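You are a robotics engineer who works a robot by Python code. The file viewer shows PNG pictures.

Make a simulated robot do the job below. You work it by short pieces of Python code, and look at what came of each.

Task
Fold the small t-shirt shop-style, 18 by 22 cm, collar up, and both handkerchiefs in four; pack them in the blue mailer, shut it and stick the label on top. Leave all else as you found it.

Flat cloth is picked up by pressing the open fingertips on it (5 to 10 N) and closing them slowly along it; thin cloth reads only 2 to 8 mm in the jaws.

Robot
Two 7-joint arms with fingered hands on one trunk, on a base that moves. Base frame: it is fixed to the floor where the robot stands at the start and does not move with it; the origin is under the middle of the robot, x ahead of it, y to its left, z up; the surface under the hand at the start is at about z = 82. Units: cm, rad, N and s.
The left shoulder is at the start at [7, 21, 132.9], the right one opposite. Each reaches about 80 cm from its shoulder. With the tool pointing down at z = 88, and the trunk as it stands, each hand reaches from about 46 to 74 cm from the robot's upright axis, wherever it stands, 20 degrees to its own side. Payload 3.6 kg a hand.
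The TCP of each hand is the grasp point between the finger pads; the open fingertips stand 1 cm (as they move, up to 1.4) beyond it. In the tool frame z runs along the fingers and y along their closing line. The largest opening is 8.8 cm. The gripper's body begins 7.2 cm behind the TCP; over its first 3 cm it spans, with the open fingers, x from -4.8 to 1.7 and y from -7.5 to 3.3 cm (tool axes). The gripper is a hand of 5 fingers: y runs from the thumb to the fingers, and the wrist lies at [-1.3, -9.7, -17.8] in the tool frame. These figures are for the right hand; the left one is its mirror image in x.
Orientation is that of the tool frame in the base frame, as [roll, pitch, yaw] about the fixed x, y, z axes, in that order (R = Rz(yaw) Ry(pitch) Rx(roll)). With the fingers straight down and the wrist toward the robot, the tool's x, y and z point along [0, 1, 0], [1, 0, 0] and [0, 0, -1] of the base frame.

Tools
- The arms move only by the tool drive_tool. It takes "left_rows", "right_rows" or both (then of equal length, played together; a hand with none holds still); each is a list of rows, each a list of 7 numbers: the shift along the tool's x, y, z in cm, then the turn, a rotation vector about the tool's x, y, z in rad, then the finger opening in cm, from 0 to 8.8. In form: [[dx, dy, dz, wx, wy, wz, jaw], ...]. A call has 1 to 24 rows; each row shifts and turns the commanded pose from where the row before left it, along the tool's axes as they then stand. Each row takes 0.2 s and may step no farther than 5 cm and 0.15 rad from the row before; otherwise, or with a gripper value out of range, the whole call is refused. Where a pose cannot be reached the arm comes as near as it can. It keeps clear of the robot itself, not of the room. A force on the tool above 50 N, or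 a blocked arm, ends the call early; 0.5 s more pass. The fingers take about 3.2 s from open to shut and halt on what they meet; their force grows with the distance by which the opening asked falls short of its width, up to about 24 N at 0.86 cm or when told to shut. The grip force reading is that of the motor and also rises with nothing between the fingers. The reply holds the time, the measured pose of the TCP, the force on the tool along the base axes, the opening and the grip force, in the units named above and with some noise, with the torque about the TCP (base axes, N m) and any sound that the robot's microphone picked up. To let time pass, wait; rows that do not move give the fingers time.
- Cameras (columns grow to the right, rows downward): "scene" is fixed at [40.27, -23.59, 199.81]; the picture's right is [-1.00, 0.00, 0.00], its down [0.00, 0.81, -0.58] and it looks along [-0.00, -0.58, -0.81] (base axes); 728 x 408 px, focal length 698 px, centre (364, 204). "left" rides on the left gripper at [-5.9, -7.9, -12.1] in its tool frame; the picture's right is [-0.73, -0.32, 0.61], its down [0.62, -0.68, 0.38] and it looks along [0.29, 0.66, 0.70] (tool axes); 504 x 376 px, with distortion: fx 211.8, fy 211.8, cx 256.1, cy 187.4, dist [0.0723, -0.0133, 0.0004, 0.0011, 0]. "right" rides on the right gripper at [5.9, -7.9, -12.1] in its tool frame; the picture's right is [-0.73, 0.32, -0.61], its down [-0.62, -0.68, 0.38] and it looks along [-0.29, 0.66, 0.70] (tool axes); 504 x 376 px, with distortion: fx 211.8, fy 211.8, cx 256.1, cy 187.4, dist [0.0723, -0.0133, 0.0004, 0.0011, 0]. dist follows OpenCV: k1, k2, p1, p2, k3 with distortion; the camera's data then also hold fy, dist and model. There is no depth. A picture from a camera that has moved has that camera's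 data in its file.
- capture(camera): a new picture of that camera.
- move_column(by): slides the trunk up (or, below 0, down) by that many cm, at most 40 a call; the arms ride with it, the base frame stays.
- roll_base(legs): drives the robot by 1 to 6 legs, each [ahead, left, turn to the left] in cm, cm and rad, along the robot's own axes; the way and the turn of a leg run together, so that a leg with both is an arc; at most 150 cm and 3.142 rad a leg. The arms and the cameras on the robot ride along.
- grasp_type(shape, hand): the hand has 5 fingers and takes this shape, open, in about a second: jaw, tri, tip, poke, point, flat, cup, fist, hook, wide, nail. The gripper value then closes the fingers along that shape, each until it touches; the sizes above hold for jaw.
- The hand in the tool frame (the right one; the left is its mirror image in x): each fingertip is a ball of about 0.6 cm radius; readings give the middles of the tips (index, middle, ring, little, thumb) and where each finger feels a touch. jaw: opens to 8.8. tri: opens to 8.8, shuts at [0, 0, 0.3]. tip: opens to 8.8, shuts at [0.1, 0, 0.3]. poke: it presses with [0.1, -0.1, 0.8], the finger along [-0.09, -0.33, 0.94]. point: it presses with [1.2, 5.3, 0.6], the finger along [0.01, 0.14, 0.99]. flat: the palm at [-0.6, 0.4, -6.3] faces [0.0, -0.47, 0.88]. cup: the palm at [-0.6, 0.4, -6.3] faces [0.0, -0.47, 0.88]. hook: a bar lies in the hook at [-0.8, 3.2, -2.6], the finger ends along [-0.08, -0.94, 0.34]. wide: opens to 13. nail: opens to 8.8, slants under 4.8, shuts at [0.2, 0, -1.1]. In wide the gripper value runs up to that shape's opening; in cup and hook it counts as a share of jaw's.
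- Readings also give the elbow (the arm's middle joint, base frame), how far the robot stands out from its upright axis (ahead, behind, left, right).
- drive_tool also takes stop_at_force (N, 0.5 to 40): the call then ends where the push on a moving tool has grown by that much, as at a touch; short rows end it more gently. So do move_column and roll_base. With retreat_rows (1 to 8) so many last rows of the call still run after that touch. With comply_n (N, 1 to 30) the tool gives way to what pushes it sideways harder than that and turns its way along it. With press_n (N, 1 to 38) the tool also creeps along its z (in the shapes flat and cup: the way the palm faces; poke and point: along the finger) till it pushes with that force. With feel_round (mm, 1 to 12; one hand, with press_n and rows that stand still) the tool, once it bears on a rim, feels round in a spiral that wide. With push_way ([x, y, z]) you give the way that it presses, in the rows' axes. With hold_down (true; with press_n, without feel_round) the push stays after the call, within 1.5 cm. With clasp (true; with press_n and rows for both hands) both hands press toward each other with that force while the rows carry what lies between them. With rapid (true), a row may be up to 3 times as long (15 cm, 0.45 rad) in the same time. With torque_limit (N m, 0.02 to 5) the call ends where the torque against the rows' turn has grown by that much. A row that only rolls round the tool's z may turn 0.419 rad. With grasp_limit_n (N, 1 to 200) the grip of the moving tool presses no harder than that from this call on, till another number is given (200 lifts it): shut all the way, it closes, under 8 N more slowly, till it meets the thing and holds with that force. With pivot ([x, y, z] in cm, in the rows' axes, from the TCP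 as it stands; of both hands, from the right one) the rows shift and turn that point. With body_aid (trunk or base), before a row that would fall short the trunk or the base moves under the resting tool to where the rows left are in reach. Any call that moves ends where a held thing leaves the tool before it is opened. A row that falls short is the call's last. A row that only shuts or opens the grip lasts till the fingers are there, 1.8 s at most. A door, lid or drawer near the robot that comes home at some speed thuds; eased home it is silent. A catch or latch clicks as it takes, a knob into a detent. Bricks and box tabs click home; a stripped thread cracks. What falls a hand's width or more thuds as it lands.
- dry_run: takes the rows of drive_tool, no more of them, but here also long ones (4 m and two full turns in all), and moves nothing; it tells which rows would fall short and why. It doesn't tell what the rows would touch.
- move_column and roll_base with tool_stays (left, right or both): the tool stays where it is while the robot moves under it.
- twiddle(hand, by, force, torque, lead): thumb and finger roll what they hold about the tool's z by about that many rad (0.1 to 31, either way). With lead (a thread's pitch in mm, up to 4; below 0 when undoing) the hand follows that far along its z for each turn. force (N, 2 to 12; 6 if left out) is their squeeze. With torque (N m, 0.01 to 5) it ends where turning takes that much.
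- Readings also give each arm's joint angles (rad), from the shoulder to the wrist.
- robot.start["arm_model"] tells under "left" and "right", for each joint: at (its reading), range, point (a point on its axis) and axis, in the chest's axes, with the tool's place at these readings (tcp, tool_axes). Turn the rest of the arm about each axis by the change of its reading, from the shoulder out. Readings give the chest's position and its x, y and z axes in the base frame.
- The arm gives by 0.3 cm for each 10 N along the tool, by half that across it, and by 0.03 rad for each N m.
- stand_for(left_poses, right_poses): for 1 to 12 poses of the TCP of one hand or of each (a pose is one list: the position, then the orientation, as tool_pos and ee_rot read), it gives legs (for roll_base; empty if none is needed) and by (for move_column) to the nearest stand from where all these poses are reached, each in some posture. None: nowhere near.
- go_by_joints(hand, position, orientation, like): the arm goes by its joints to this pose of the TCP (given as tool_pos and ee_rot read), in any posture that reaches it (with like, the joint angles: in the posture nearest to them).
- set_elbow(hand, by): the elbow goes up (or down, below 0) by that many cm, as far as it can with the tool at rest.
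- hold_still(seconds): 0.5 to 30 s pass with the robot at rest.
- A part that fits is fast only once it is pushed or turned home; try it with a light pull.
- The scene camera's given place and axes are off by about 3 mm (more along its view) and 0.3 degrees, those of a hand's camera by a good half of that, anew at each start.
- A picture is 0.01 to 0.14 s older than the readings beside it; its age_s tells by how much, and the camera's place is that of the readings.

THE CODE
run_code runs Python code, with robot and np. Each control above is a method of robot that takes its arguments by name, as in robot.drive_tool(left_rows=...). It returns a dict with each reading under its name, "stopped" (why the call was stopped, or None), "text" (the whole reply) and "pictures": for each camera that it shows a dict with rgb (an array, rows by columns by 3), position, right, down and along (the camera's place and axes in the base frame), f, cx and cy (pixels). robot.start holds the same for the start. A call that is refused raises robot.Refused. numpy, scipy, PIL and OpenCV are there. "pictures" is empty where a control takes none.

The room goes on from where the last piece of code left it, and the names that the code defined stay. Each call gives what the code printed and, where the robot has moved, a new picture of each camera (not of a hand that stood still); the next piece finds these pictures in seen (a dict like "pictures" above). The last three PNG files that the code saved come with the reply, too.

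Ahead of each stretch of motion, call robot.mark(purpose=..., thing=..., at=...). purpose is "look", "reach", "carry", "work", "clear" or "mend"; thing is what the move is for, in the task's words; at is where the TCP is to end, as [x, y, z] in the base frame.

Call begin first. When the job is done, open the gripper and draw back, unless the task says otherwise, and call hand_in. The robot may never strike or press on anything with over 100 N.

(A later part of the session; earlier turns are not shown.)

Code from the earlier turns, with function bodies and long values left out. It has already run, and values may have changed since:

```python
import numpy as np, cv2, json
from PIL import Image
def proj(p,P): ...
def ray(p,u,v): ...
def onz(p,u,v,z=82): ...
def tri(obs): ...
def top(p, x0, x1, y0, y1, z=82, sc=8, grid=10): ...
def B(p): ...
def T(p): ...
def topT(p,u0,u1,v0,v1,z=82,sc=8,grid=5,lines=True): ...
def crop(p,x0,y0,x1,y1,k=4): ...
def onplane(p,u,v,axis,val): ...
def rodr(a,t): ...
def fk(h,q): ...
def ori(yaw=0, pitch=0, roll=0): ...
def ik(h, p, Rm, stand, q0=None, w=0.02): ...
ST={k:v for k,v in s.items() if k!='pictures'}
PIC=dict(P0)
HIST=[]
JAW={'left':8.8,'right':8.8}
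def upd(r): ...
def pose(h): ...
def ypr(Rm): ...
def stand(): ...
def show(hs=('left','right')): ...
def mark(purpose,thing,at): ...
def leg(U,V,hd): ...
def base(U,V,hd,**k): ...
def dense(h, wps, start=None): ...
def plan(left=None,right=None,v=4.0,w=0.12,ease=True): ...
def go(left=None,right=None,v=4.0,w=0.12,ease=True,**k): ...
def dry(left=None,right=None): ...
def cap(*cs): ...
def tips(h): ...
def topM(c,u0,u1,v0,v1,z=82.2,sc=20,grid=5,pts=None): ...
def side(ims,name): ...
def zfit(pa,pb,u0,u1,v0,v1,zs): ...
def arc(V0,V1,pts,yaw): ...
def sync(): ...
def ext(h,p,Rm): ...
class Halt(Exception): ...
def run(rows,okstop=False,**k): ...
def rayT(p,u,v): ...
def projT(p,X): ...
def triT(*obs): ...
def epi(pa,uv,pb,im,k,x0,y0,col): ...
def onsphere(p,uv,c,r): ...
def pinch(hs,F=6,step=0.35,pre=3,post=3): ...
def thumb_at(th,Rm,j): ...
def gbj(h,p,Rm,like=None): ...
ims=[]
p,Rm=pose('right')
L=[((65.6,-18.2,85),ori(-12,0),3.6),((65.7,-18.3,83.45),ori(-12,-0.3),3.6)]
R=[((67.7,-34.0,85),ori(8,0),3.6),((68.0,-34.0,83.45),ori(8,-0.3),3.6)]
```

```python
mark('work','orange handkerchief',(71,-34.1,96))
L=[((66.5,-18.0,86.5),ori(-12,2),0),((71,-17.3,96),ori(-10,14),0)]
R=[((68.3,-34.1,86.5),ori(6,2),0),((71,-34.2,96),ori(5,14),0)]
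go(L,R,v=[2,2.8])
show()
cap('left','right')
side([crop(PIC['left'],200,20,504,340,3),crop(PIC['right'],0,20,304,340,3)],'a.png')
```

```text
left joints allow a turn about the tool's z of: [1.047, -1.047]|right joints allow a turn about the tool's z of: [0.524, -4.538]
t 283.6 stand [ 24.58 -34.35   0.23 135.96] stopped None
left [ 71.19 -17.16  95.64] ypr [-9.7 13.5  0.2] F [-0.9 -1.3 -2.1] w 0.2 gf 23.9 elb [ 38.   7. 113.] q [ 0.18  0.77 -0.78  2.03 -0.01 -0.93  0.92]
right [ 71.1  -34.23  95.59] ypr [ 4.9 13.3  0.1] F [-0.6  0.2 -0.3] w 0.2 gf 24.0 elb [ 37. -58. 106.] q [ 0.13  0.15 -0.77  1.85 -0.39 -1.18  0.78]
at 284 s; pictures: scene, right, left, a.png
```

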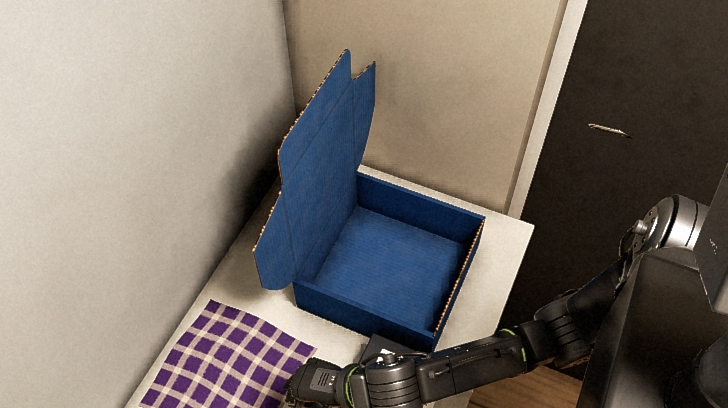

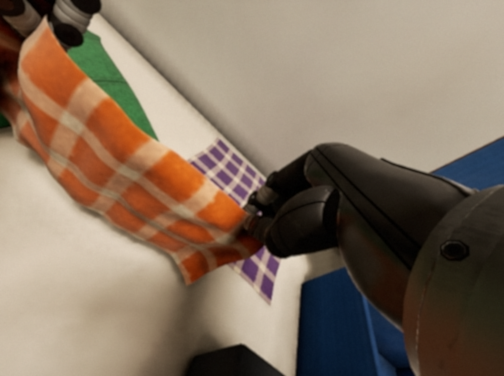

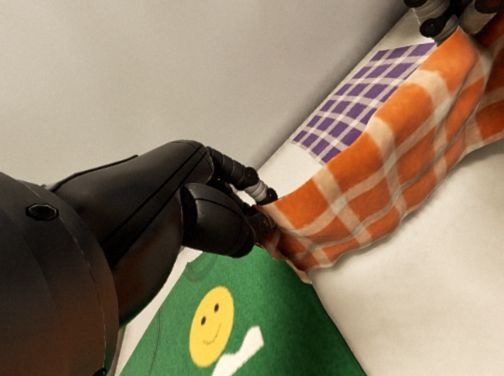

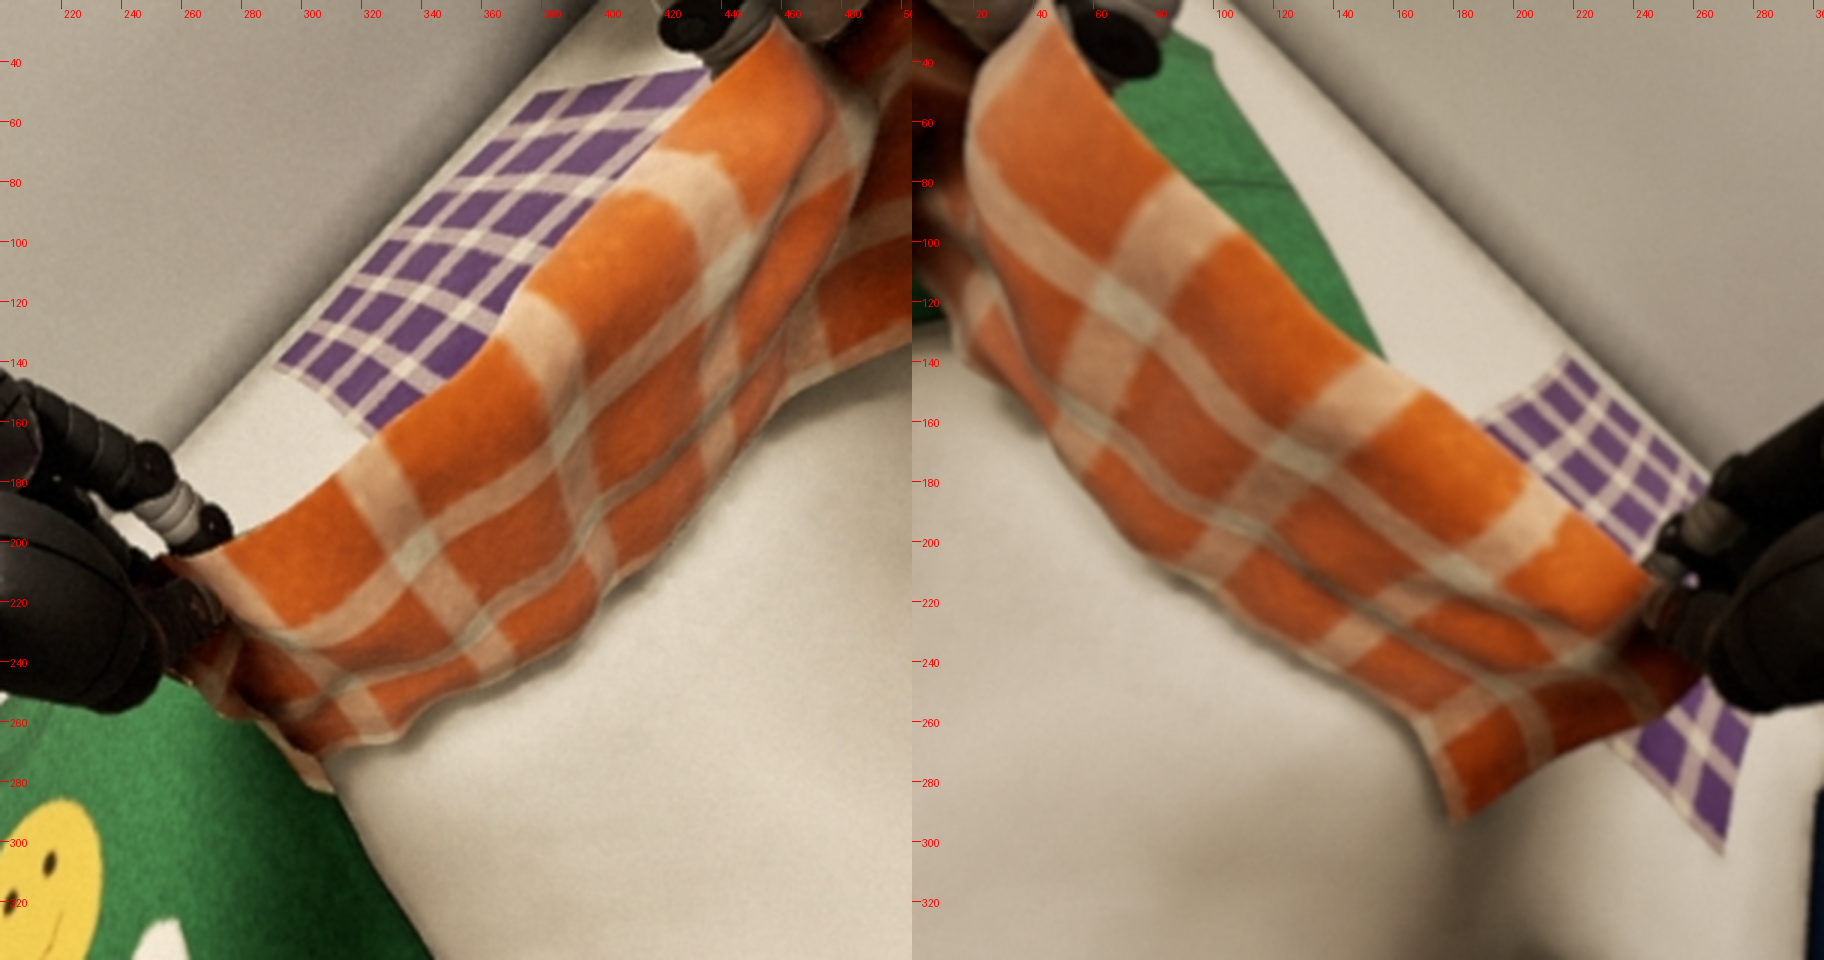

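```python
print(triT((PIC['left'],373,120),(PIC['right'],158,143)),triT((PIC['left'],402,216),(PIC['right'],140,241)),triT((PIC['left'],367,248),(PIC['right'],95,211)))
mark('work','orange handkerchief',(63.5,-34.0,83.7))
path=[(77,95.3,14),(75,92.6,19),(69.5,88.0,27),(63.5,83.8,34)]
L=[((u,-16.7,z),ori(-10,p),0) for u,z,p in path]
R=[((u,-34.0,z),ori(5,p),0) for u,z,p in path]
dry(L,R)
```

```text
(array([ 69.62, -26.41,  97.06]), [0.03, 0.03]) (array([ 82.43, -29.31,  65.49]), [0.03, 0.03]) (array([ 80.74, -21.1 ,  67.99]), [0.06, 0.06])
every row is in reach
left fingertips at the last pose, as now bent (base frame): [[50.2, -43.2, 83.9], [51.5, -41.6, 84.0], [52.0, -40.2, 84.0], [52.4, -38.8, 84.9], [50.5, -42.2, 84.0]]
right fingertips at the last pose, as now bent (base frame): [[44.4, -57.4, 83.9], [43.6, -58.8, 83.9], [42.6, -59.9, 83.8], [41.8, -61.0, 84.8], [43.5, -57.7, 84.0]]
at 284 s; pictures: scene
```

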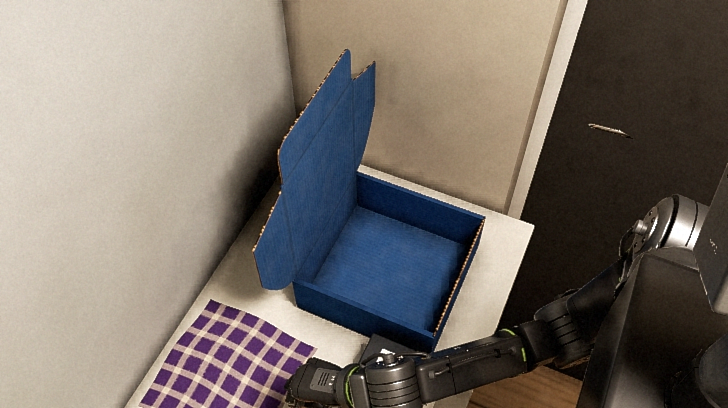

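```python
L=[((u,-16.8,z),ori(-10,p),0) for u,z,p in path]
go(L,R,v=[3,2.5,2.5,2.0])
show()
cap('left','right')
side([crop(PIC['left'],200,20,504,340,3),crop(PIC['right'],0,20,304,340,3)],'a.png')
side([topM('left',55,85,-45,-8,sc=18),topM('right',55,85,-45,-8,sc=18)],'b.png')
```

```text
left joints allow a turn about the tool's z of: [4.363, -0.175]|right joints allow a turn about the tool's z of: [0.698, -2.269]
t 287.9 stand [ 24.58 -34.35   0.23 135.95] stopped None
left [ 63.49 -16.81  83.8 ] ypr [-10.4  33.9  -0. ] F [-0.2 -0.8 -1.1] w 0.18 gf 23.5 elb [ 20. -13. 107.] q [-0.46 -0.02  0.03  1.63 -1.29  0.22  1.21]
right [ 63.63 -33.99  83.75] ypr [ 4.9 34.4 -0.1] F [-1.   0.9  0.5] w 0.2 gf 24.0 elb [ 30. -58. 105.] q [-0.1   0.18 -0.94  1.44 -1.42 -0.81  1.73]
at 288 s; pictures: scene, right, left, a.png, b.png
```

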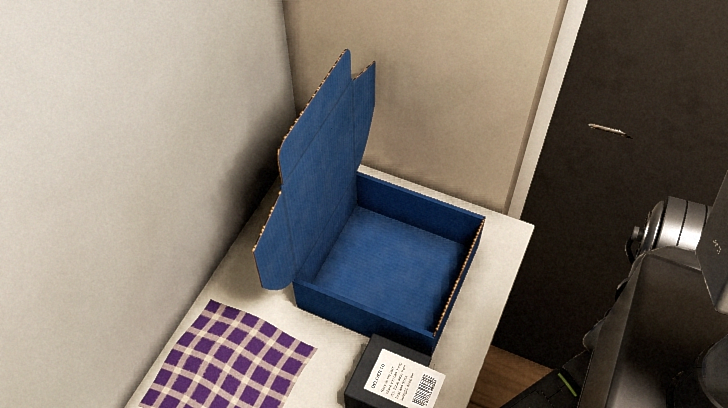

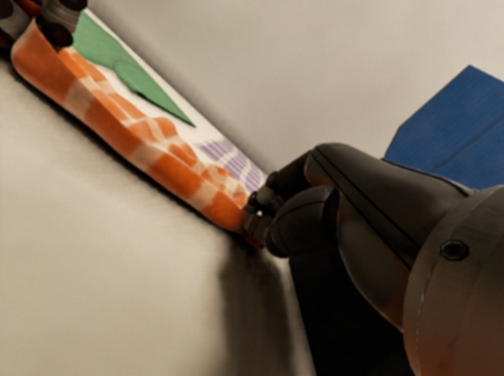

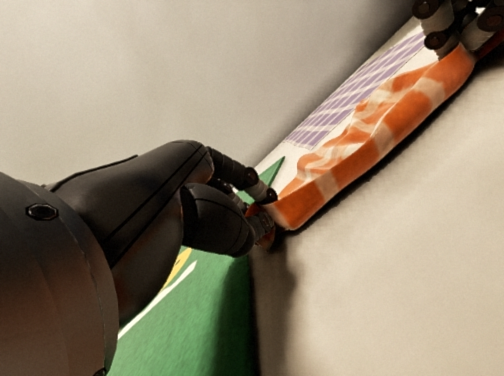

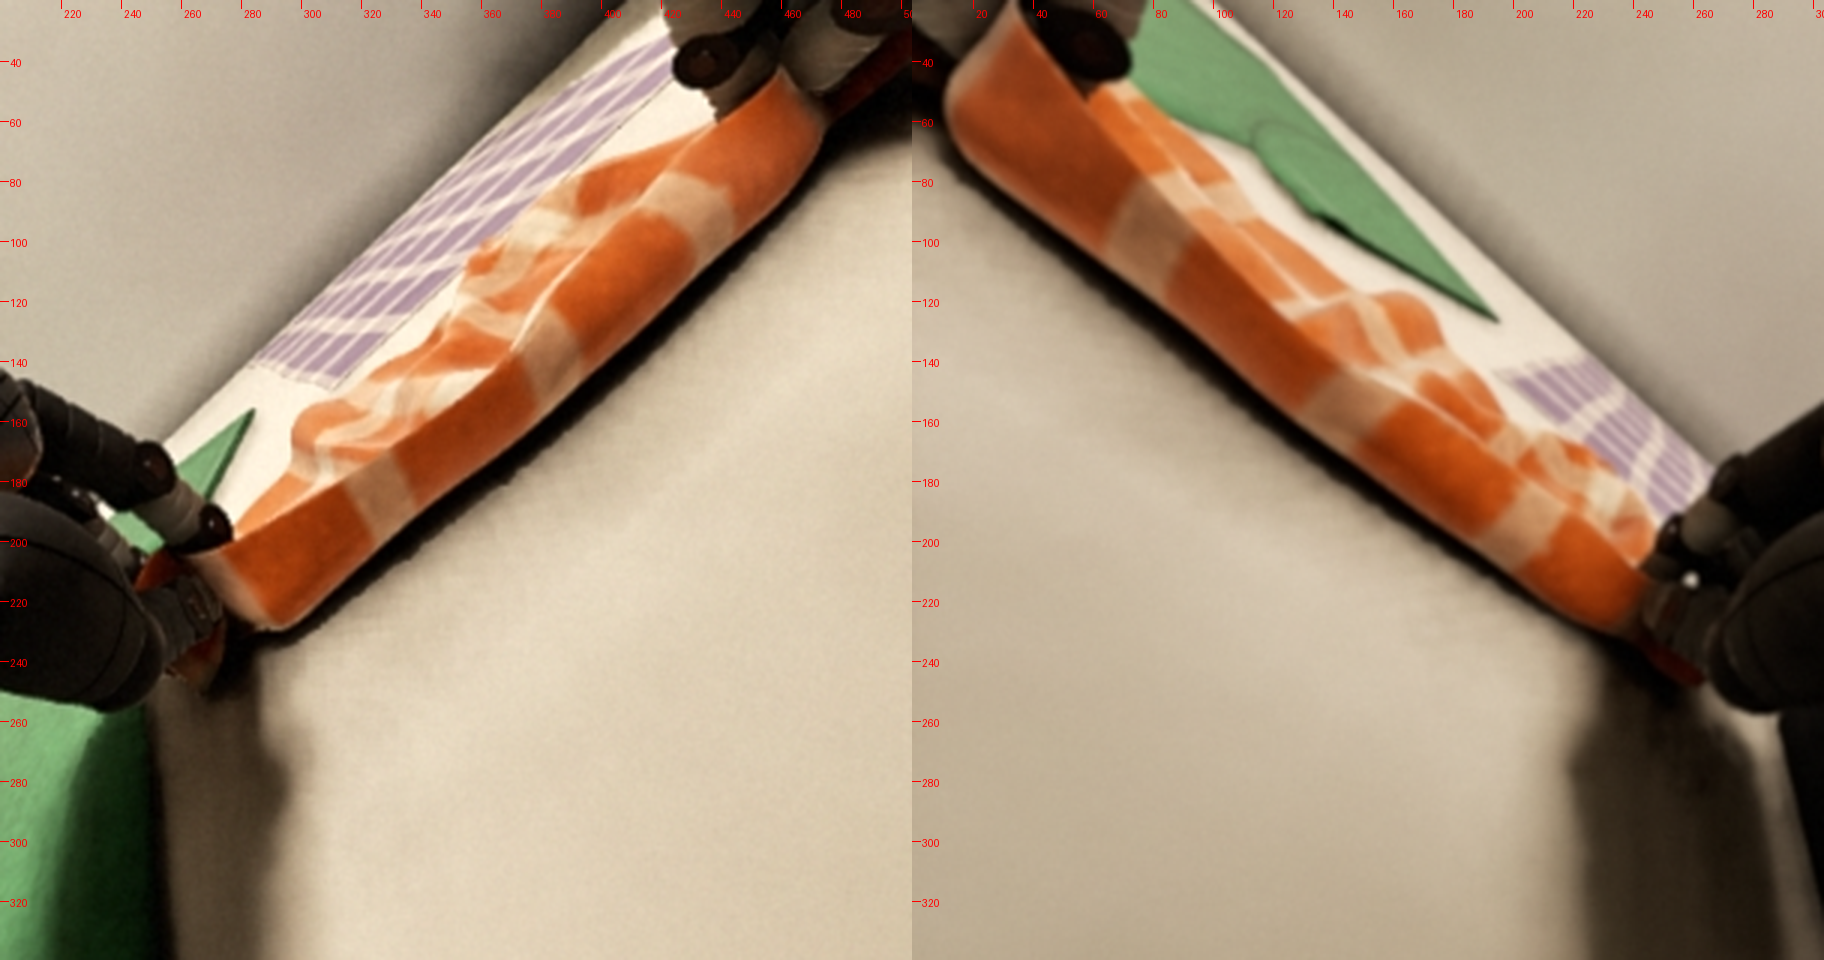

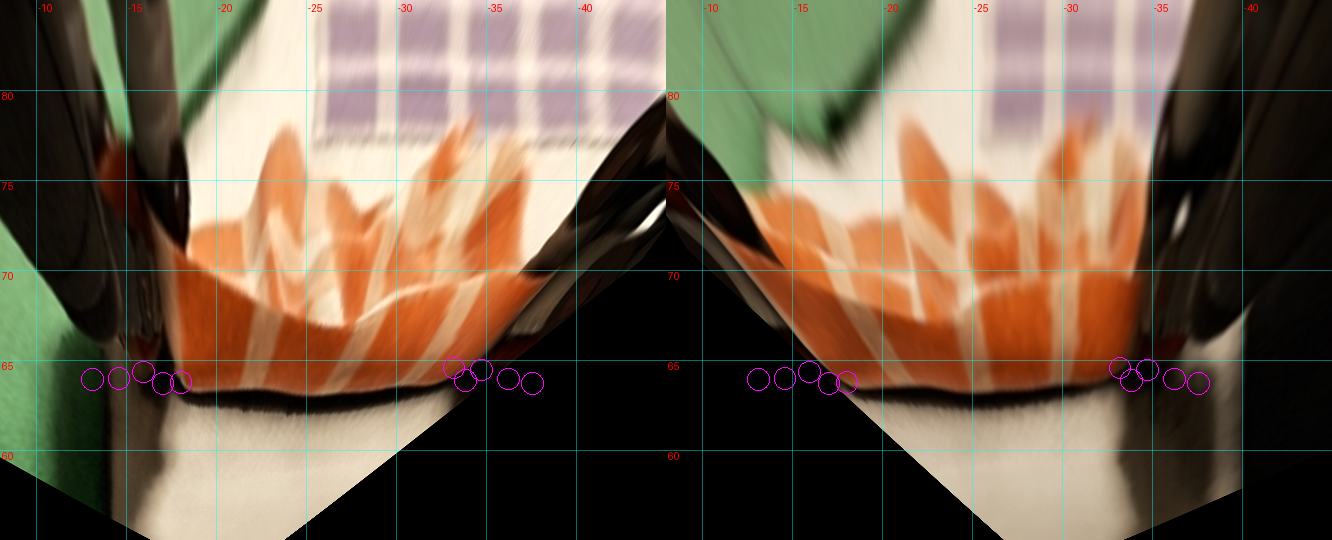

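```python
mark('clear','orange handkerchief',(63,-34,88))
W={}
for h,yw in(('left',-10),('right',5)):
    p,Rm=pose(h);th=thumb_at([0,0,0],Rm,0);th=p-th
    th1=th+[-0.3,0,-0.3]
    W[h]=[(thumb_at(th1,ori(yw,34),1.2),ori(yw,34),1.2),(thumb_at(th1+[-0.5,0,0],ori(yw,33),2.8),ori(yw,33),2.8),
          (thumb_at(th1+[-3,0,0.2],ori(yw,28),3.0),ori(yw,28),3.0),(thumb_at(th1+[-3.5,0,2.5],ori(yw,18),3.0),ori(yw,18),3.0),(p+[-0.5,0,5.5],ori(yw,6),3.0)]
    print(th)
go([W['left'][0]],[W['right'][0]],v=0.3,okstop=True)
go(W['left'][1:],W['right'][1:],v=[0.35,1.2,2,2.5],okstop=True)
show()
cap('left','right')
side([crop(PIC['left'],200,20,504,340,3),crop(PIC['right'],0,20,304,340,3)],'a.png')
side([topM('left',55,85,-45,-8,sc=18),topM('right',55,85,-45,-8,sc=18)],'b.png')
```

```text
[ 63.12 -16.74  83.28]
[ 63.26 -34.03  83.23]
left joints allow a turn about the tool's z of: [4.363, -0.175]|right joints allow a turn about the tool's z of: [0.698, -2.269]
left joints allow a turn about the tool's z of: [1.047, -1.222]|right joints allow a turn about the tool's z of: [0.524, -4.712]
t 291.3 stand [ 24.57 -34.35   0.23 135.95] stopped None
left [ 63.03 -16.76  89.3 ] ypr [-10.    5.8  -0.2] F [-0.8 -1.4 -1. ] w 2.88 gf 0.0 elb [ 32.   7. 112.] q [-0.06  0.77 -0.74  2.04 -0.08 -0.9   0.92]
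right [ 63.15 -34.    89.22] ypr [5.2 5.8 0.2] F [-0.2  0.7 -0.2] w 2.79 gf 0.0 elb [ 32. -58. 105.] q [-0.05  0.17 -0.81  1.85 -0.45 -1.15  0.83]
at 291 s; pictures: scene, right, left, a.png, b.png
```

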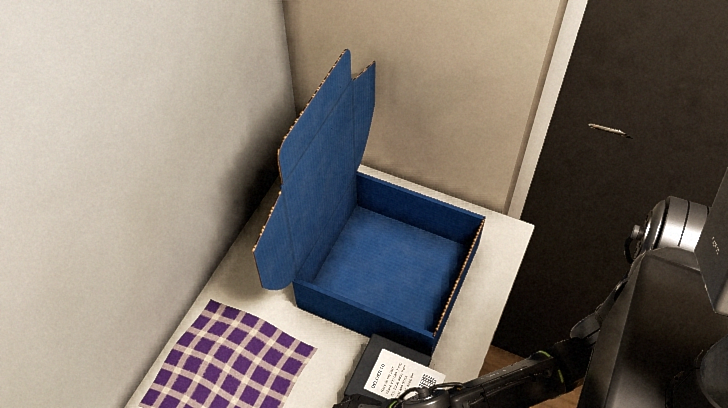

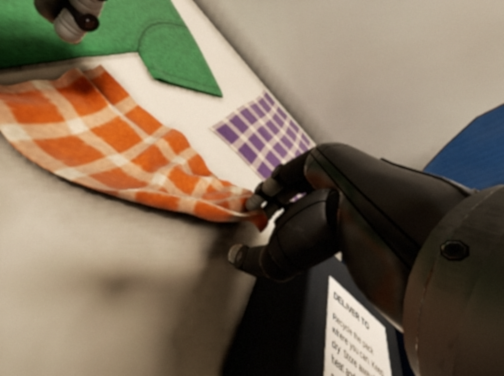

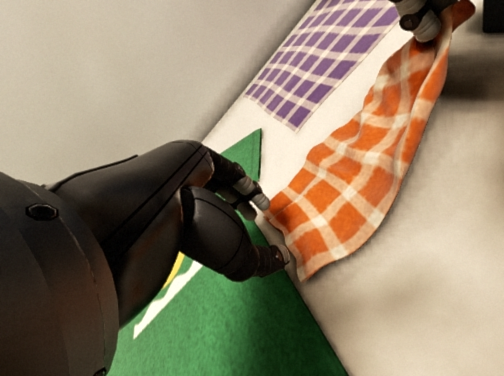

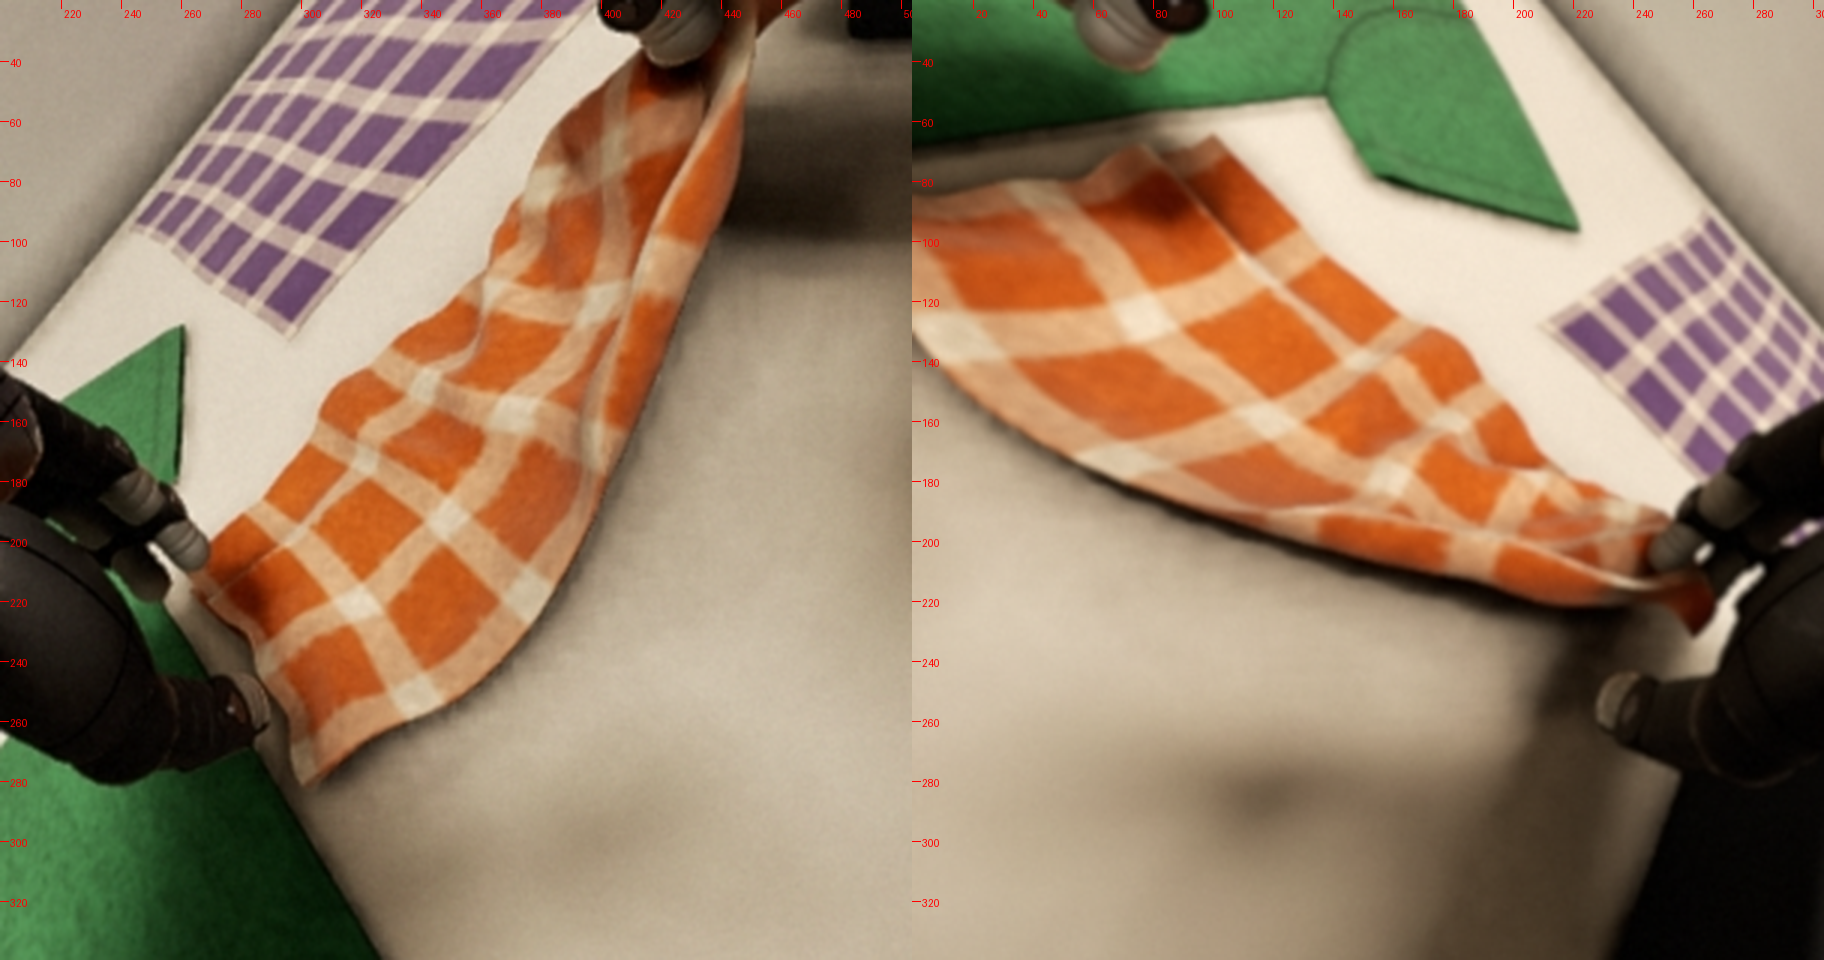

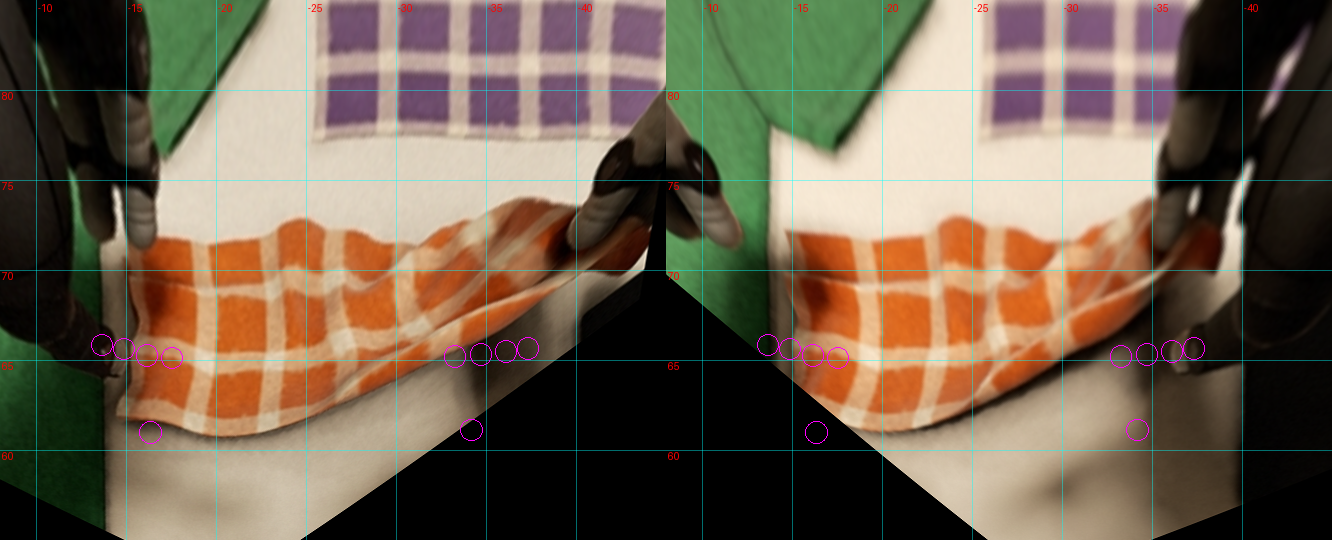

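```python
print(ST['right_fingertips'],ST['left_fingertips']);print(ST['text'][-900:])
side([crop(PIC['left'],380,0,500,100,7),crop(PIC['right'],210,150,320,250,7)],'a.png')
```

```text
[[0.53, 2.07, 0.38], [-0.91, 2.06, 0.43], [-2.31, 2.12, 0.12], [-3.54, 2.29, -1.07], [-0.02, -2.07, 0.23]] [[-0.42, 2.15, 0.42], [0.97, 2.07, 0.3], [2.29, 2.22, 0.0], [3.52, 2.33, -0.95], [0.04, -2.12, 0.22]]
.063, 0.766, -0.738, 2.04, -0.079, -0.897, 0.915]
left_elbow: [32.0, -7.2, 112.4]
right_tool_pos: [42.82, -57.53, 89.22]
right_ee_rot: [3.04, -0.003, 1.224]
right_force: [0.1, 0.7, -0.2]
right_ft_torque: [-0.09, 0.0, -0.06]
right_grip_width: 2.79
right_gripper_force: 0.0
right_shape: jaw
right_fingertips: [[0.53, 2.07, 0.38], [-0.91, 2.06, 0.43], [-2.31, 2.12, 0.12], [-3.54, 2.29, -1.07], [-0.02, -2.07, 0.23]]
right_joint angles: [-0.052, 0.166, -0.81, 1.85, -0.45, -1.148, 0.829]
right_elbow: [4.4, -66.0, 105.3]
left joints allow a turn about the tool's z of: [1.047, -1.222]
right joints allow a turn about the tool's z of: [0.524, -4.712]
trunk travel left (down, up): [-89.6, 4.4]
robot x, y, heading: [7.72, -41.52, -0.433]
stands out: [44.0, 27.0, 49.0, 30.0]
chest position: [7.96, -41.04, 135.95]
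chest axes: [[0.9072, -0.4208, -0.0008], [0.4208, 0.9072, -0.0007], [0.0011, 0.0003, 1.0]]
at 291 s; pictures: a.png
```

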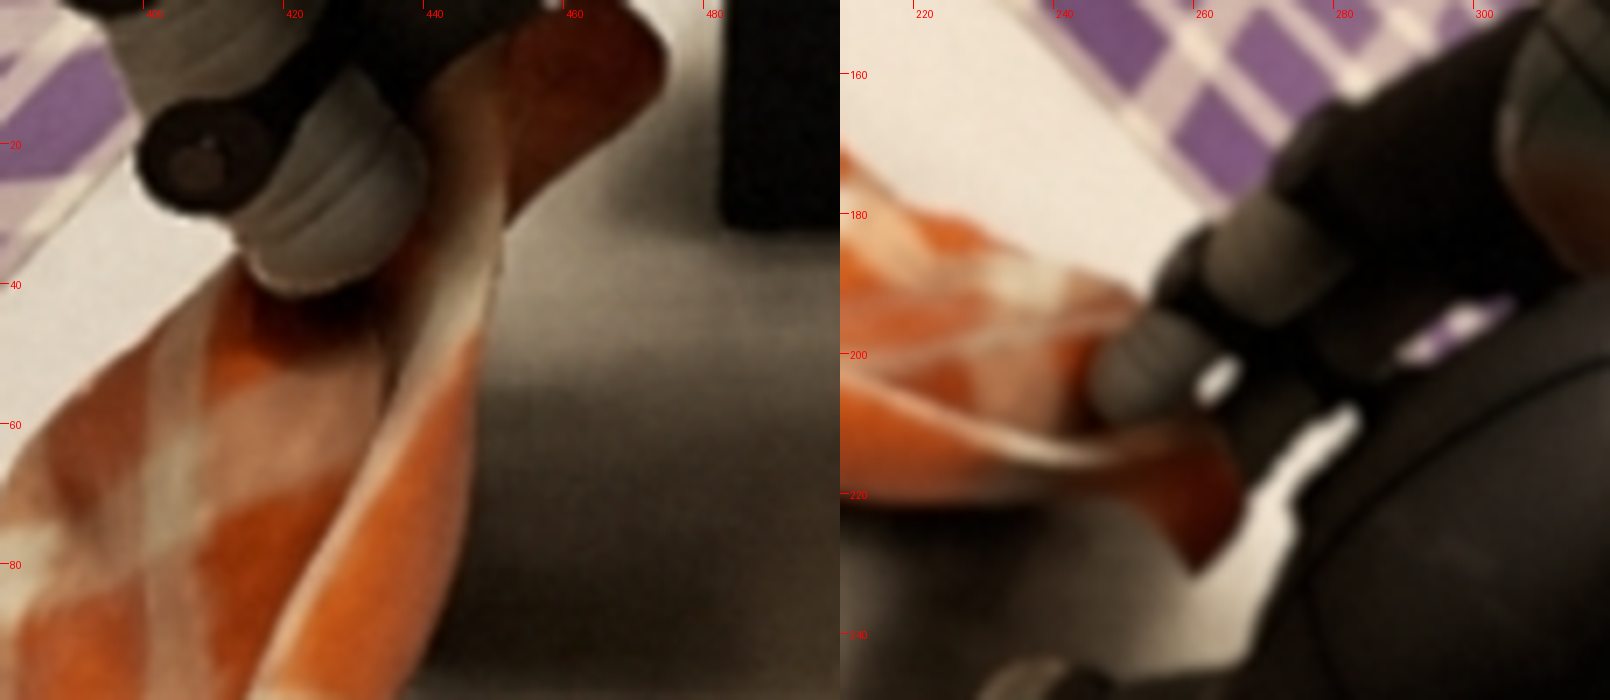

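```python
def finger_at(f,Rm,j): return np.array(f,float)-Rm@np.array([0,(j/2+.6),.3])
mark('mend','orange handkerchief',(58.6,-34.5,86.5))
R=[(finger_at((63.6,-34.2,84.4),ori(3,2),4.5),ori(3,2),4.5),(finger_at((63.4,-34.3,83.8),ori(2,0),8.6),ori(2,0),8.6)]
go(right=R,v=[1.5,0.25],okstop=True)
cap('left','right');a1=crop(PIC['left'],340,0,504,140,4)
go(right=[(finger_at((64.4,-34.2,86.0),ori(2,0),8.6),ori(2,0),8.6)],v=1.5,okstop=True)
show(['right'])
cap('left','right')
side([a1,crop(PIC['left'],340,0,504,140,4),crop(PIC['right'],150,120,330,280,3)],'a.png')
side([topM('left',52,82,-45,-8,sc=18),topM('right',52,82,-45,-8,sc=18)],'b.png')
```

```text
right joints allow a turn about the tool's z of: [0.524, -4.538]
right joints allow a turn about the tool's z of: [0.524, -4.538]
t 295.3 stand [ 24.58 -34.35   0.23 135.94] stopped None
right [ 59.49 -34.34  86.31] ypr [2.  0.1 0.2] F [ 0.4  0.3 -0.1] w 8.12 gf 0.1 elb [ 30. -58. 105.] q [-0.12  0.15 -0.81  1.82 -0.46 -1.18  0.87]
at 295 s; pictures: scene, right, a.png, b.png
```

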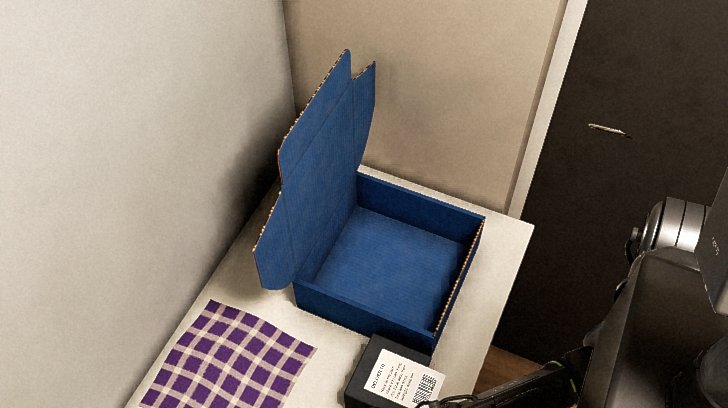

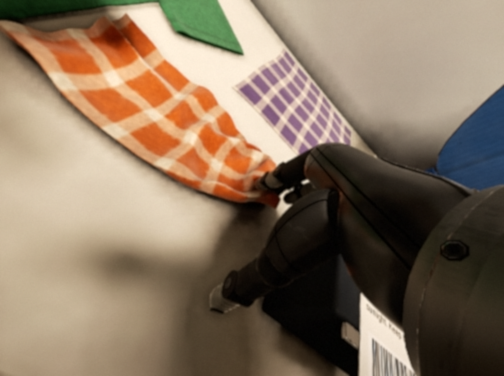

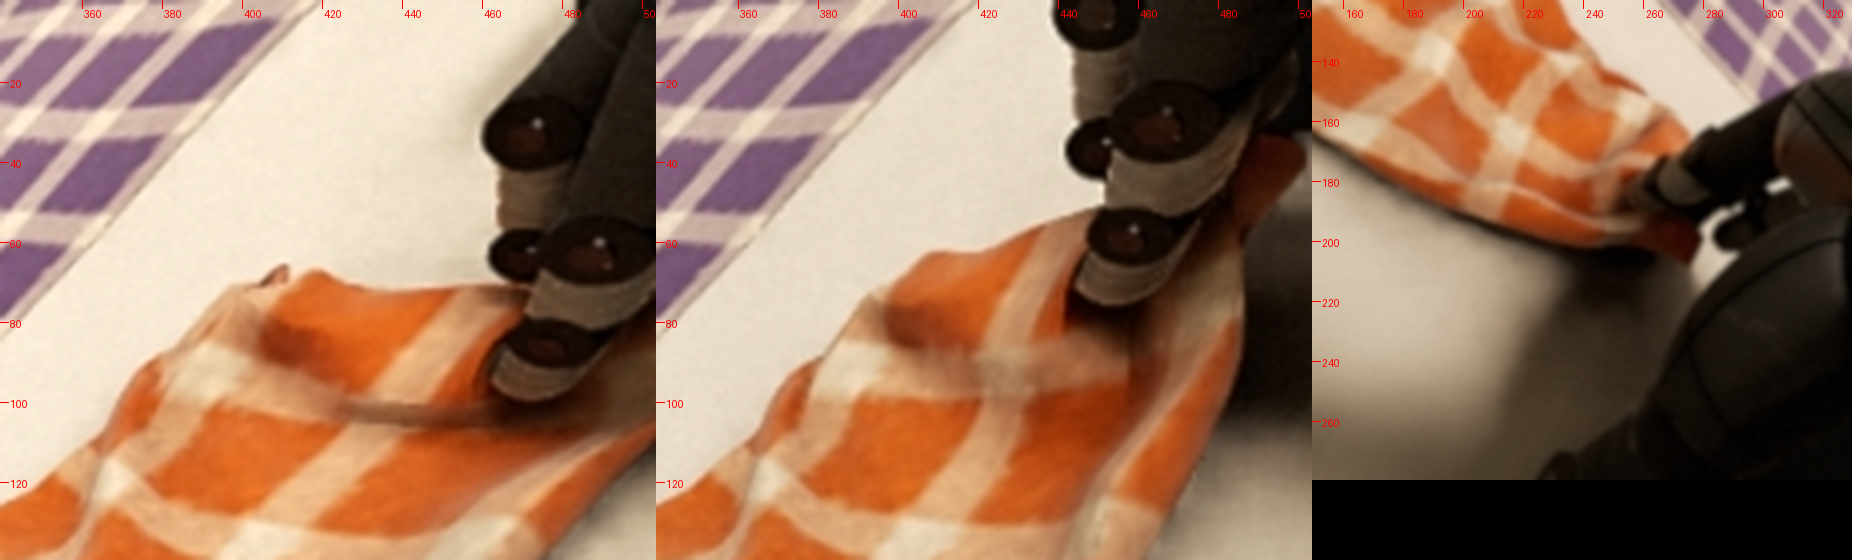

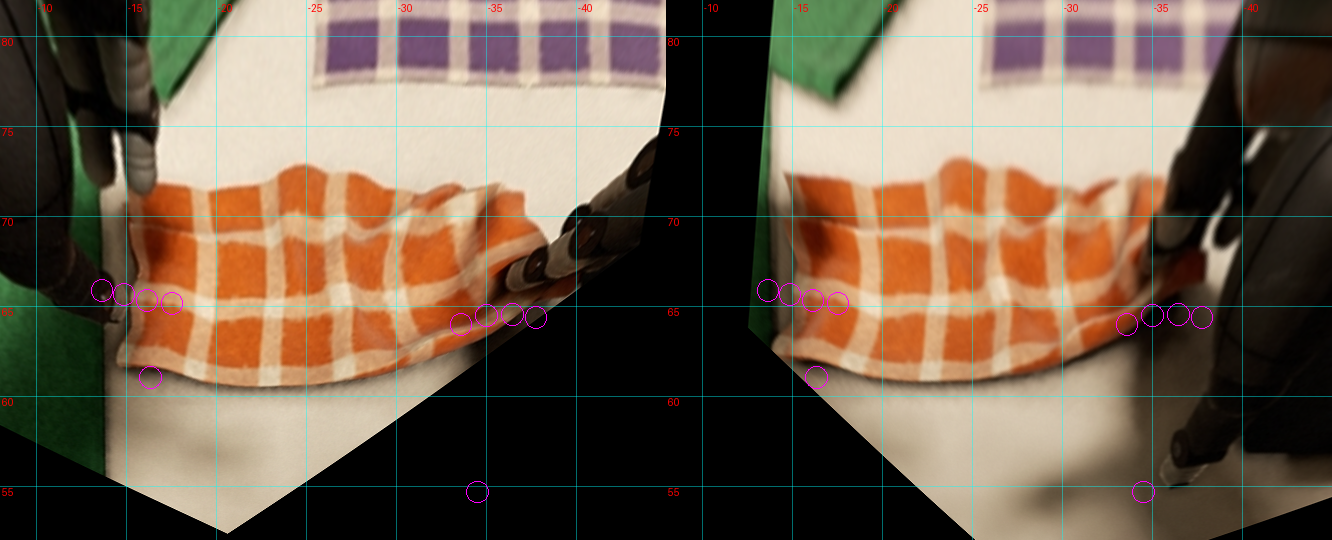

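```python
go(right=[(finger_at((63.2,-34.4,84.0),ori(2,0),8.6),ori(2,0),8.6)],v=1.5,okstop=True)
r=upd(robot.grasp_type(shape='tip',hand='right'));JAW['right']=8.8
print(ST['right_fingertips'],ST['right_grip_width'])
cap('left','right');a1=crop(PIC['left'],340,0,504,140,4)
p,Rm=pose('right')
go(right=[(p+[1,0.3,2.5],ori(2,0),8.8)],v=1.5,okstop=True)
show(['right'])
cap('left','right')
side([a1,crop(PIC['left'],340,0,504,140,4),crop(PIC['right'],150,120,330,280,3)],'a.png')
side([topM('left',52,82,-45,-8,sc=18),topM('right',52,82,-45,-8,sc=18)],'b.png')
```

```text
right joints allow a turn about the tool's z of: [0.524, -4.712]
[[-0.04, 4.87, 0.21], [-0.61, -0.27, -3.63], [-2.11, -0.65, -4.31], [-3.04, -0.8, -4.41], [-0.03, -5.06, 0.09]] 8.73
right joints allow a turn about the tool's z of: [0.524, -4.712]
t 298.5 stand [ 24.58 -34.35   0.23 135.94] stopped None
right [ 59.28 -34.29  86.84] ypr [ 2.  -0.1 -0.1] F [-0.2  0.1 -0.4] w 8.73 gf 0.1 elb [ 30. -57. 105.] q [-0.13  0.15 -0.81  1.84 -0.47 -1.2   0.86]
at 299 s; pictures: scene, right, a.png, b.png
```

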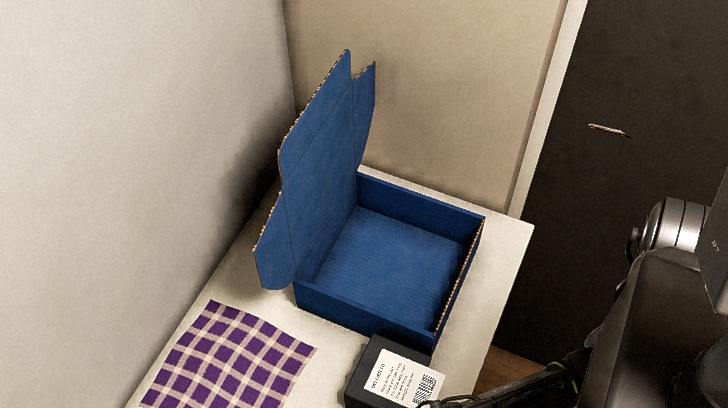

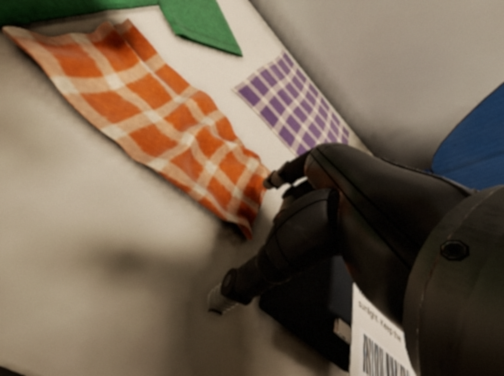

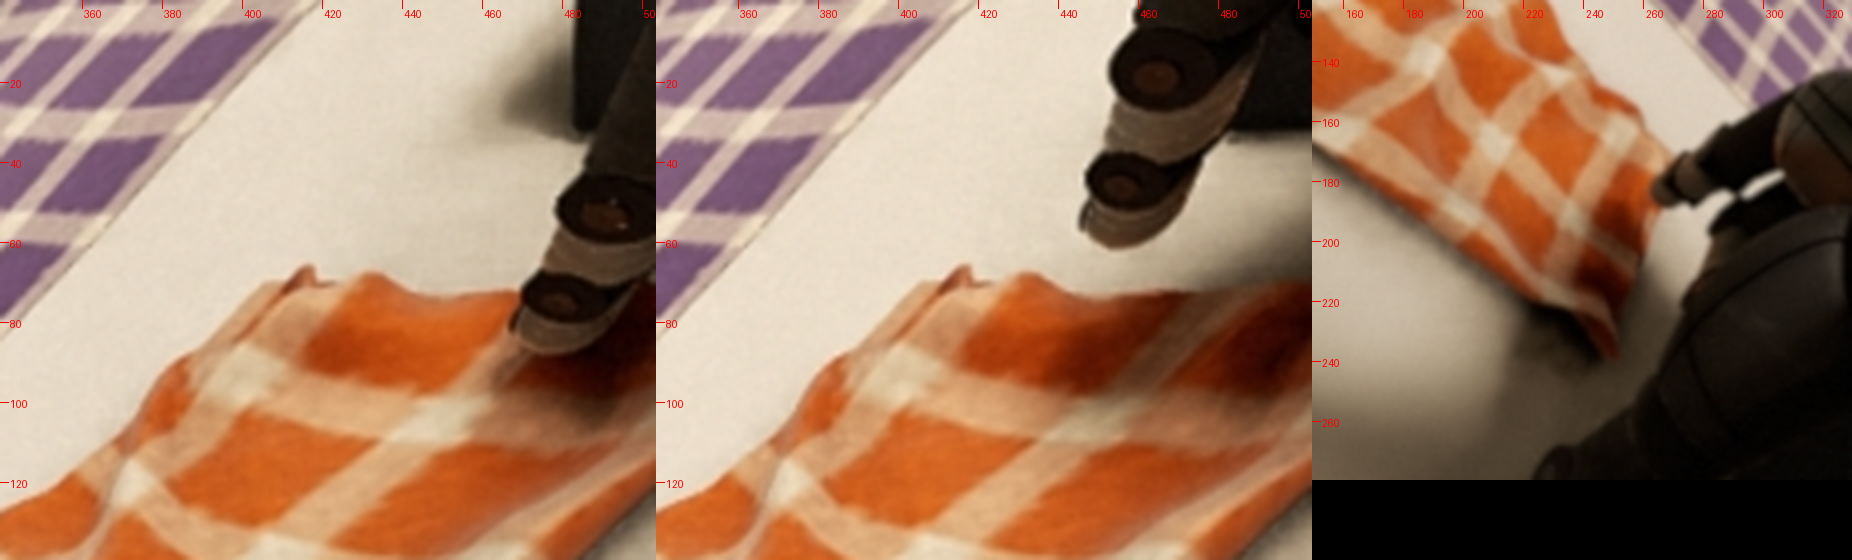

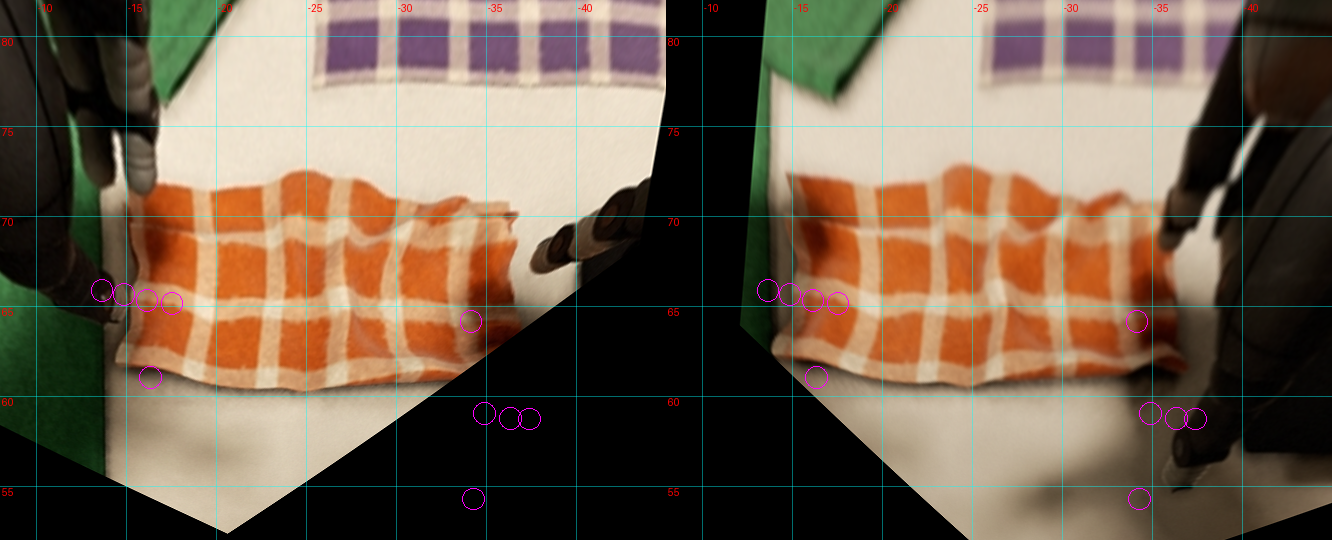

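```python
mark('reach','orange handkerchief',(65.6,-26.2,83.1))
r=upd(robot.grasp_type(shape='jaw',hand='right'));JAW['right']=8.8
L=[((62,-13,91.5),ori(-18,5),3.0),((60.5,-9,93.5),ori(-27,5),3.0),((60,-8,94),ori(-30,5),3.0),((60,-8,94),ori(-30,5),3.0)]
R=[((61.5,-31,87.5),ori(35,0),7.5),((64.5,-27,86.8),ori(78,0),6.0),((65.6,-26.2,85.0),ori(90,-0.5),5.6),((65.6,-26.2,83.5),ori(90,-0.7),5.6)]
go(L,R,v=[4,4,3,1.5],w=0.14)
r=pinch(['right'],F=9,step=0.4)
cap('left','right')
side([crop(PIC['left'],260,20,440,200,4),crop(PIC['right'],100,110,400,376,3)],'a.png')
side([topM('left',52,82,-45,-8,sc=18),topM('right',52,82,-45,-8,sc=18)],'b.png')
```

```text
left joints allow a turn about the tool's z of: [0.175, -1.047]|right joints allow a turn about the tool's z of: [1.571, -0.873]
right joints allow a turn about the tool's z of: [1.396, -0.873]
t 307.4 stand [ 24.58 -34.35   0.23 135.94] stopped None
right [ 65.69 -26.08  82.96] ypr [89.9 -0.3 -0.3] F [1.9 0.8 9. ] w 0.99 gf 23.7 elb [ 50. -57. 111.] q [ 0.61  0.17 -1.25  1.16  1.15 -0.79 -0.86]
[[0.76, 0.98, 0.26], [-0.84, 1.19, 0.19], [-2.32, 0.82, -0.01], [-3.54, 0.82, -0.98], [0.22, -0.11, -0.11]] []
at 307 s; pictures: scene, right, left, a.png, b.png
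```

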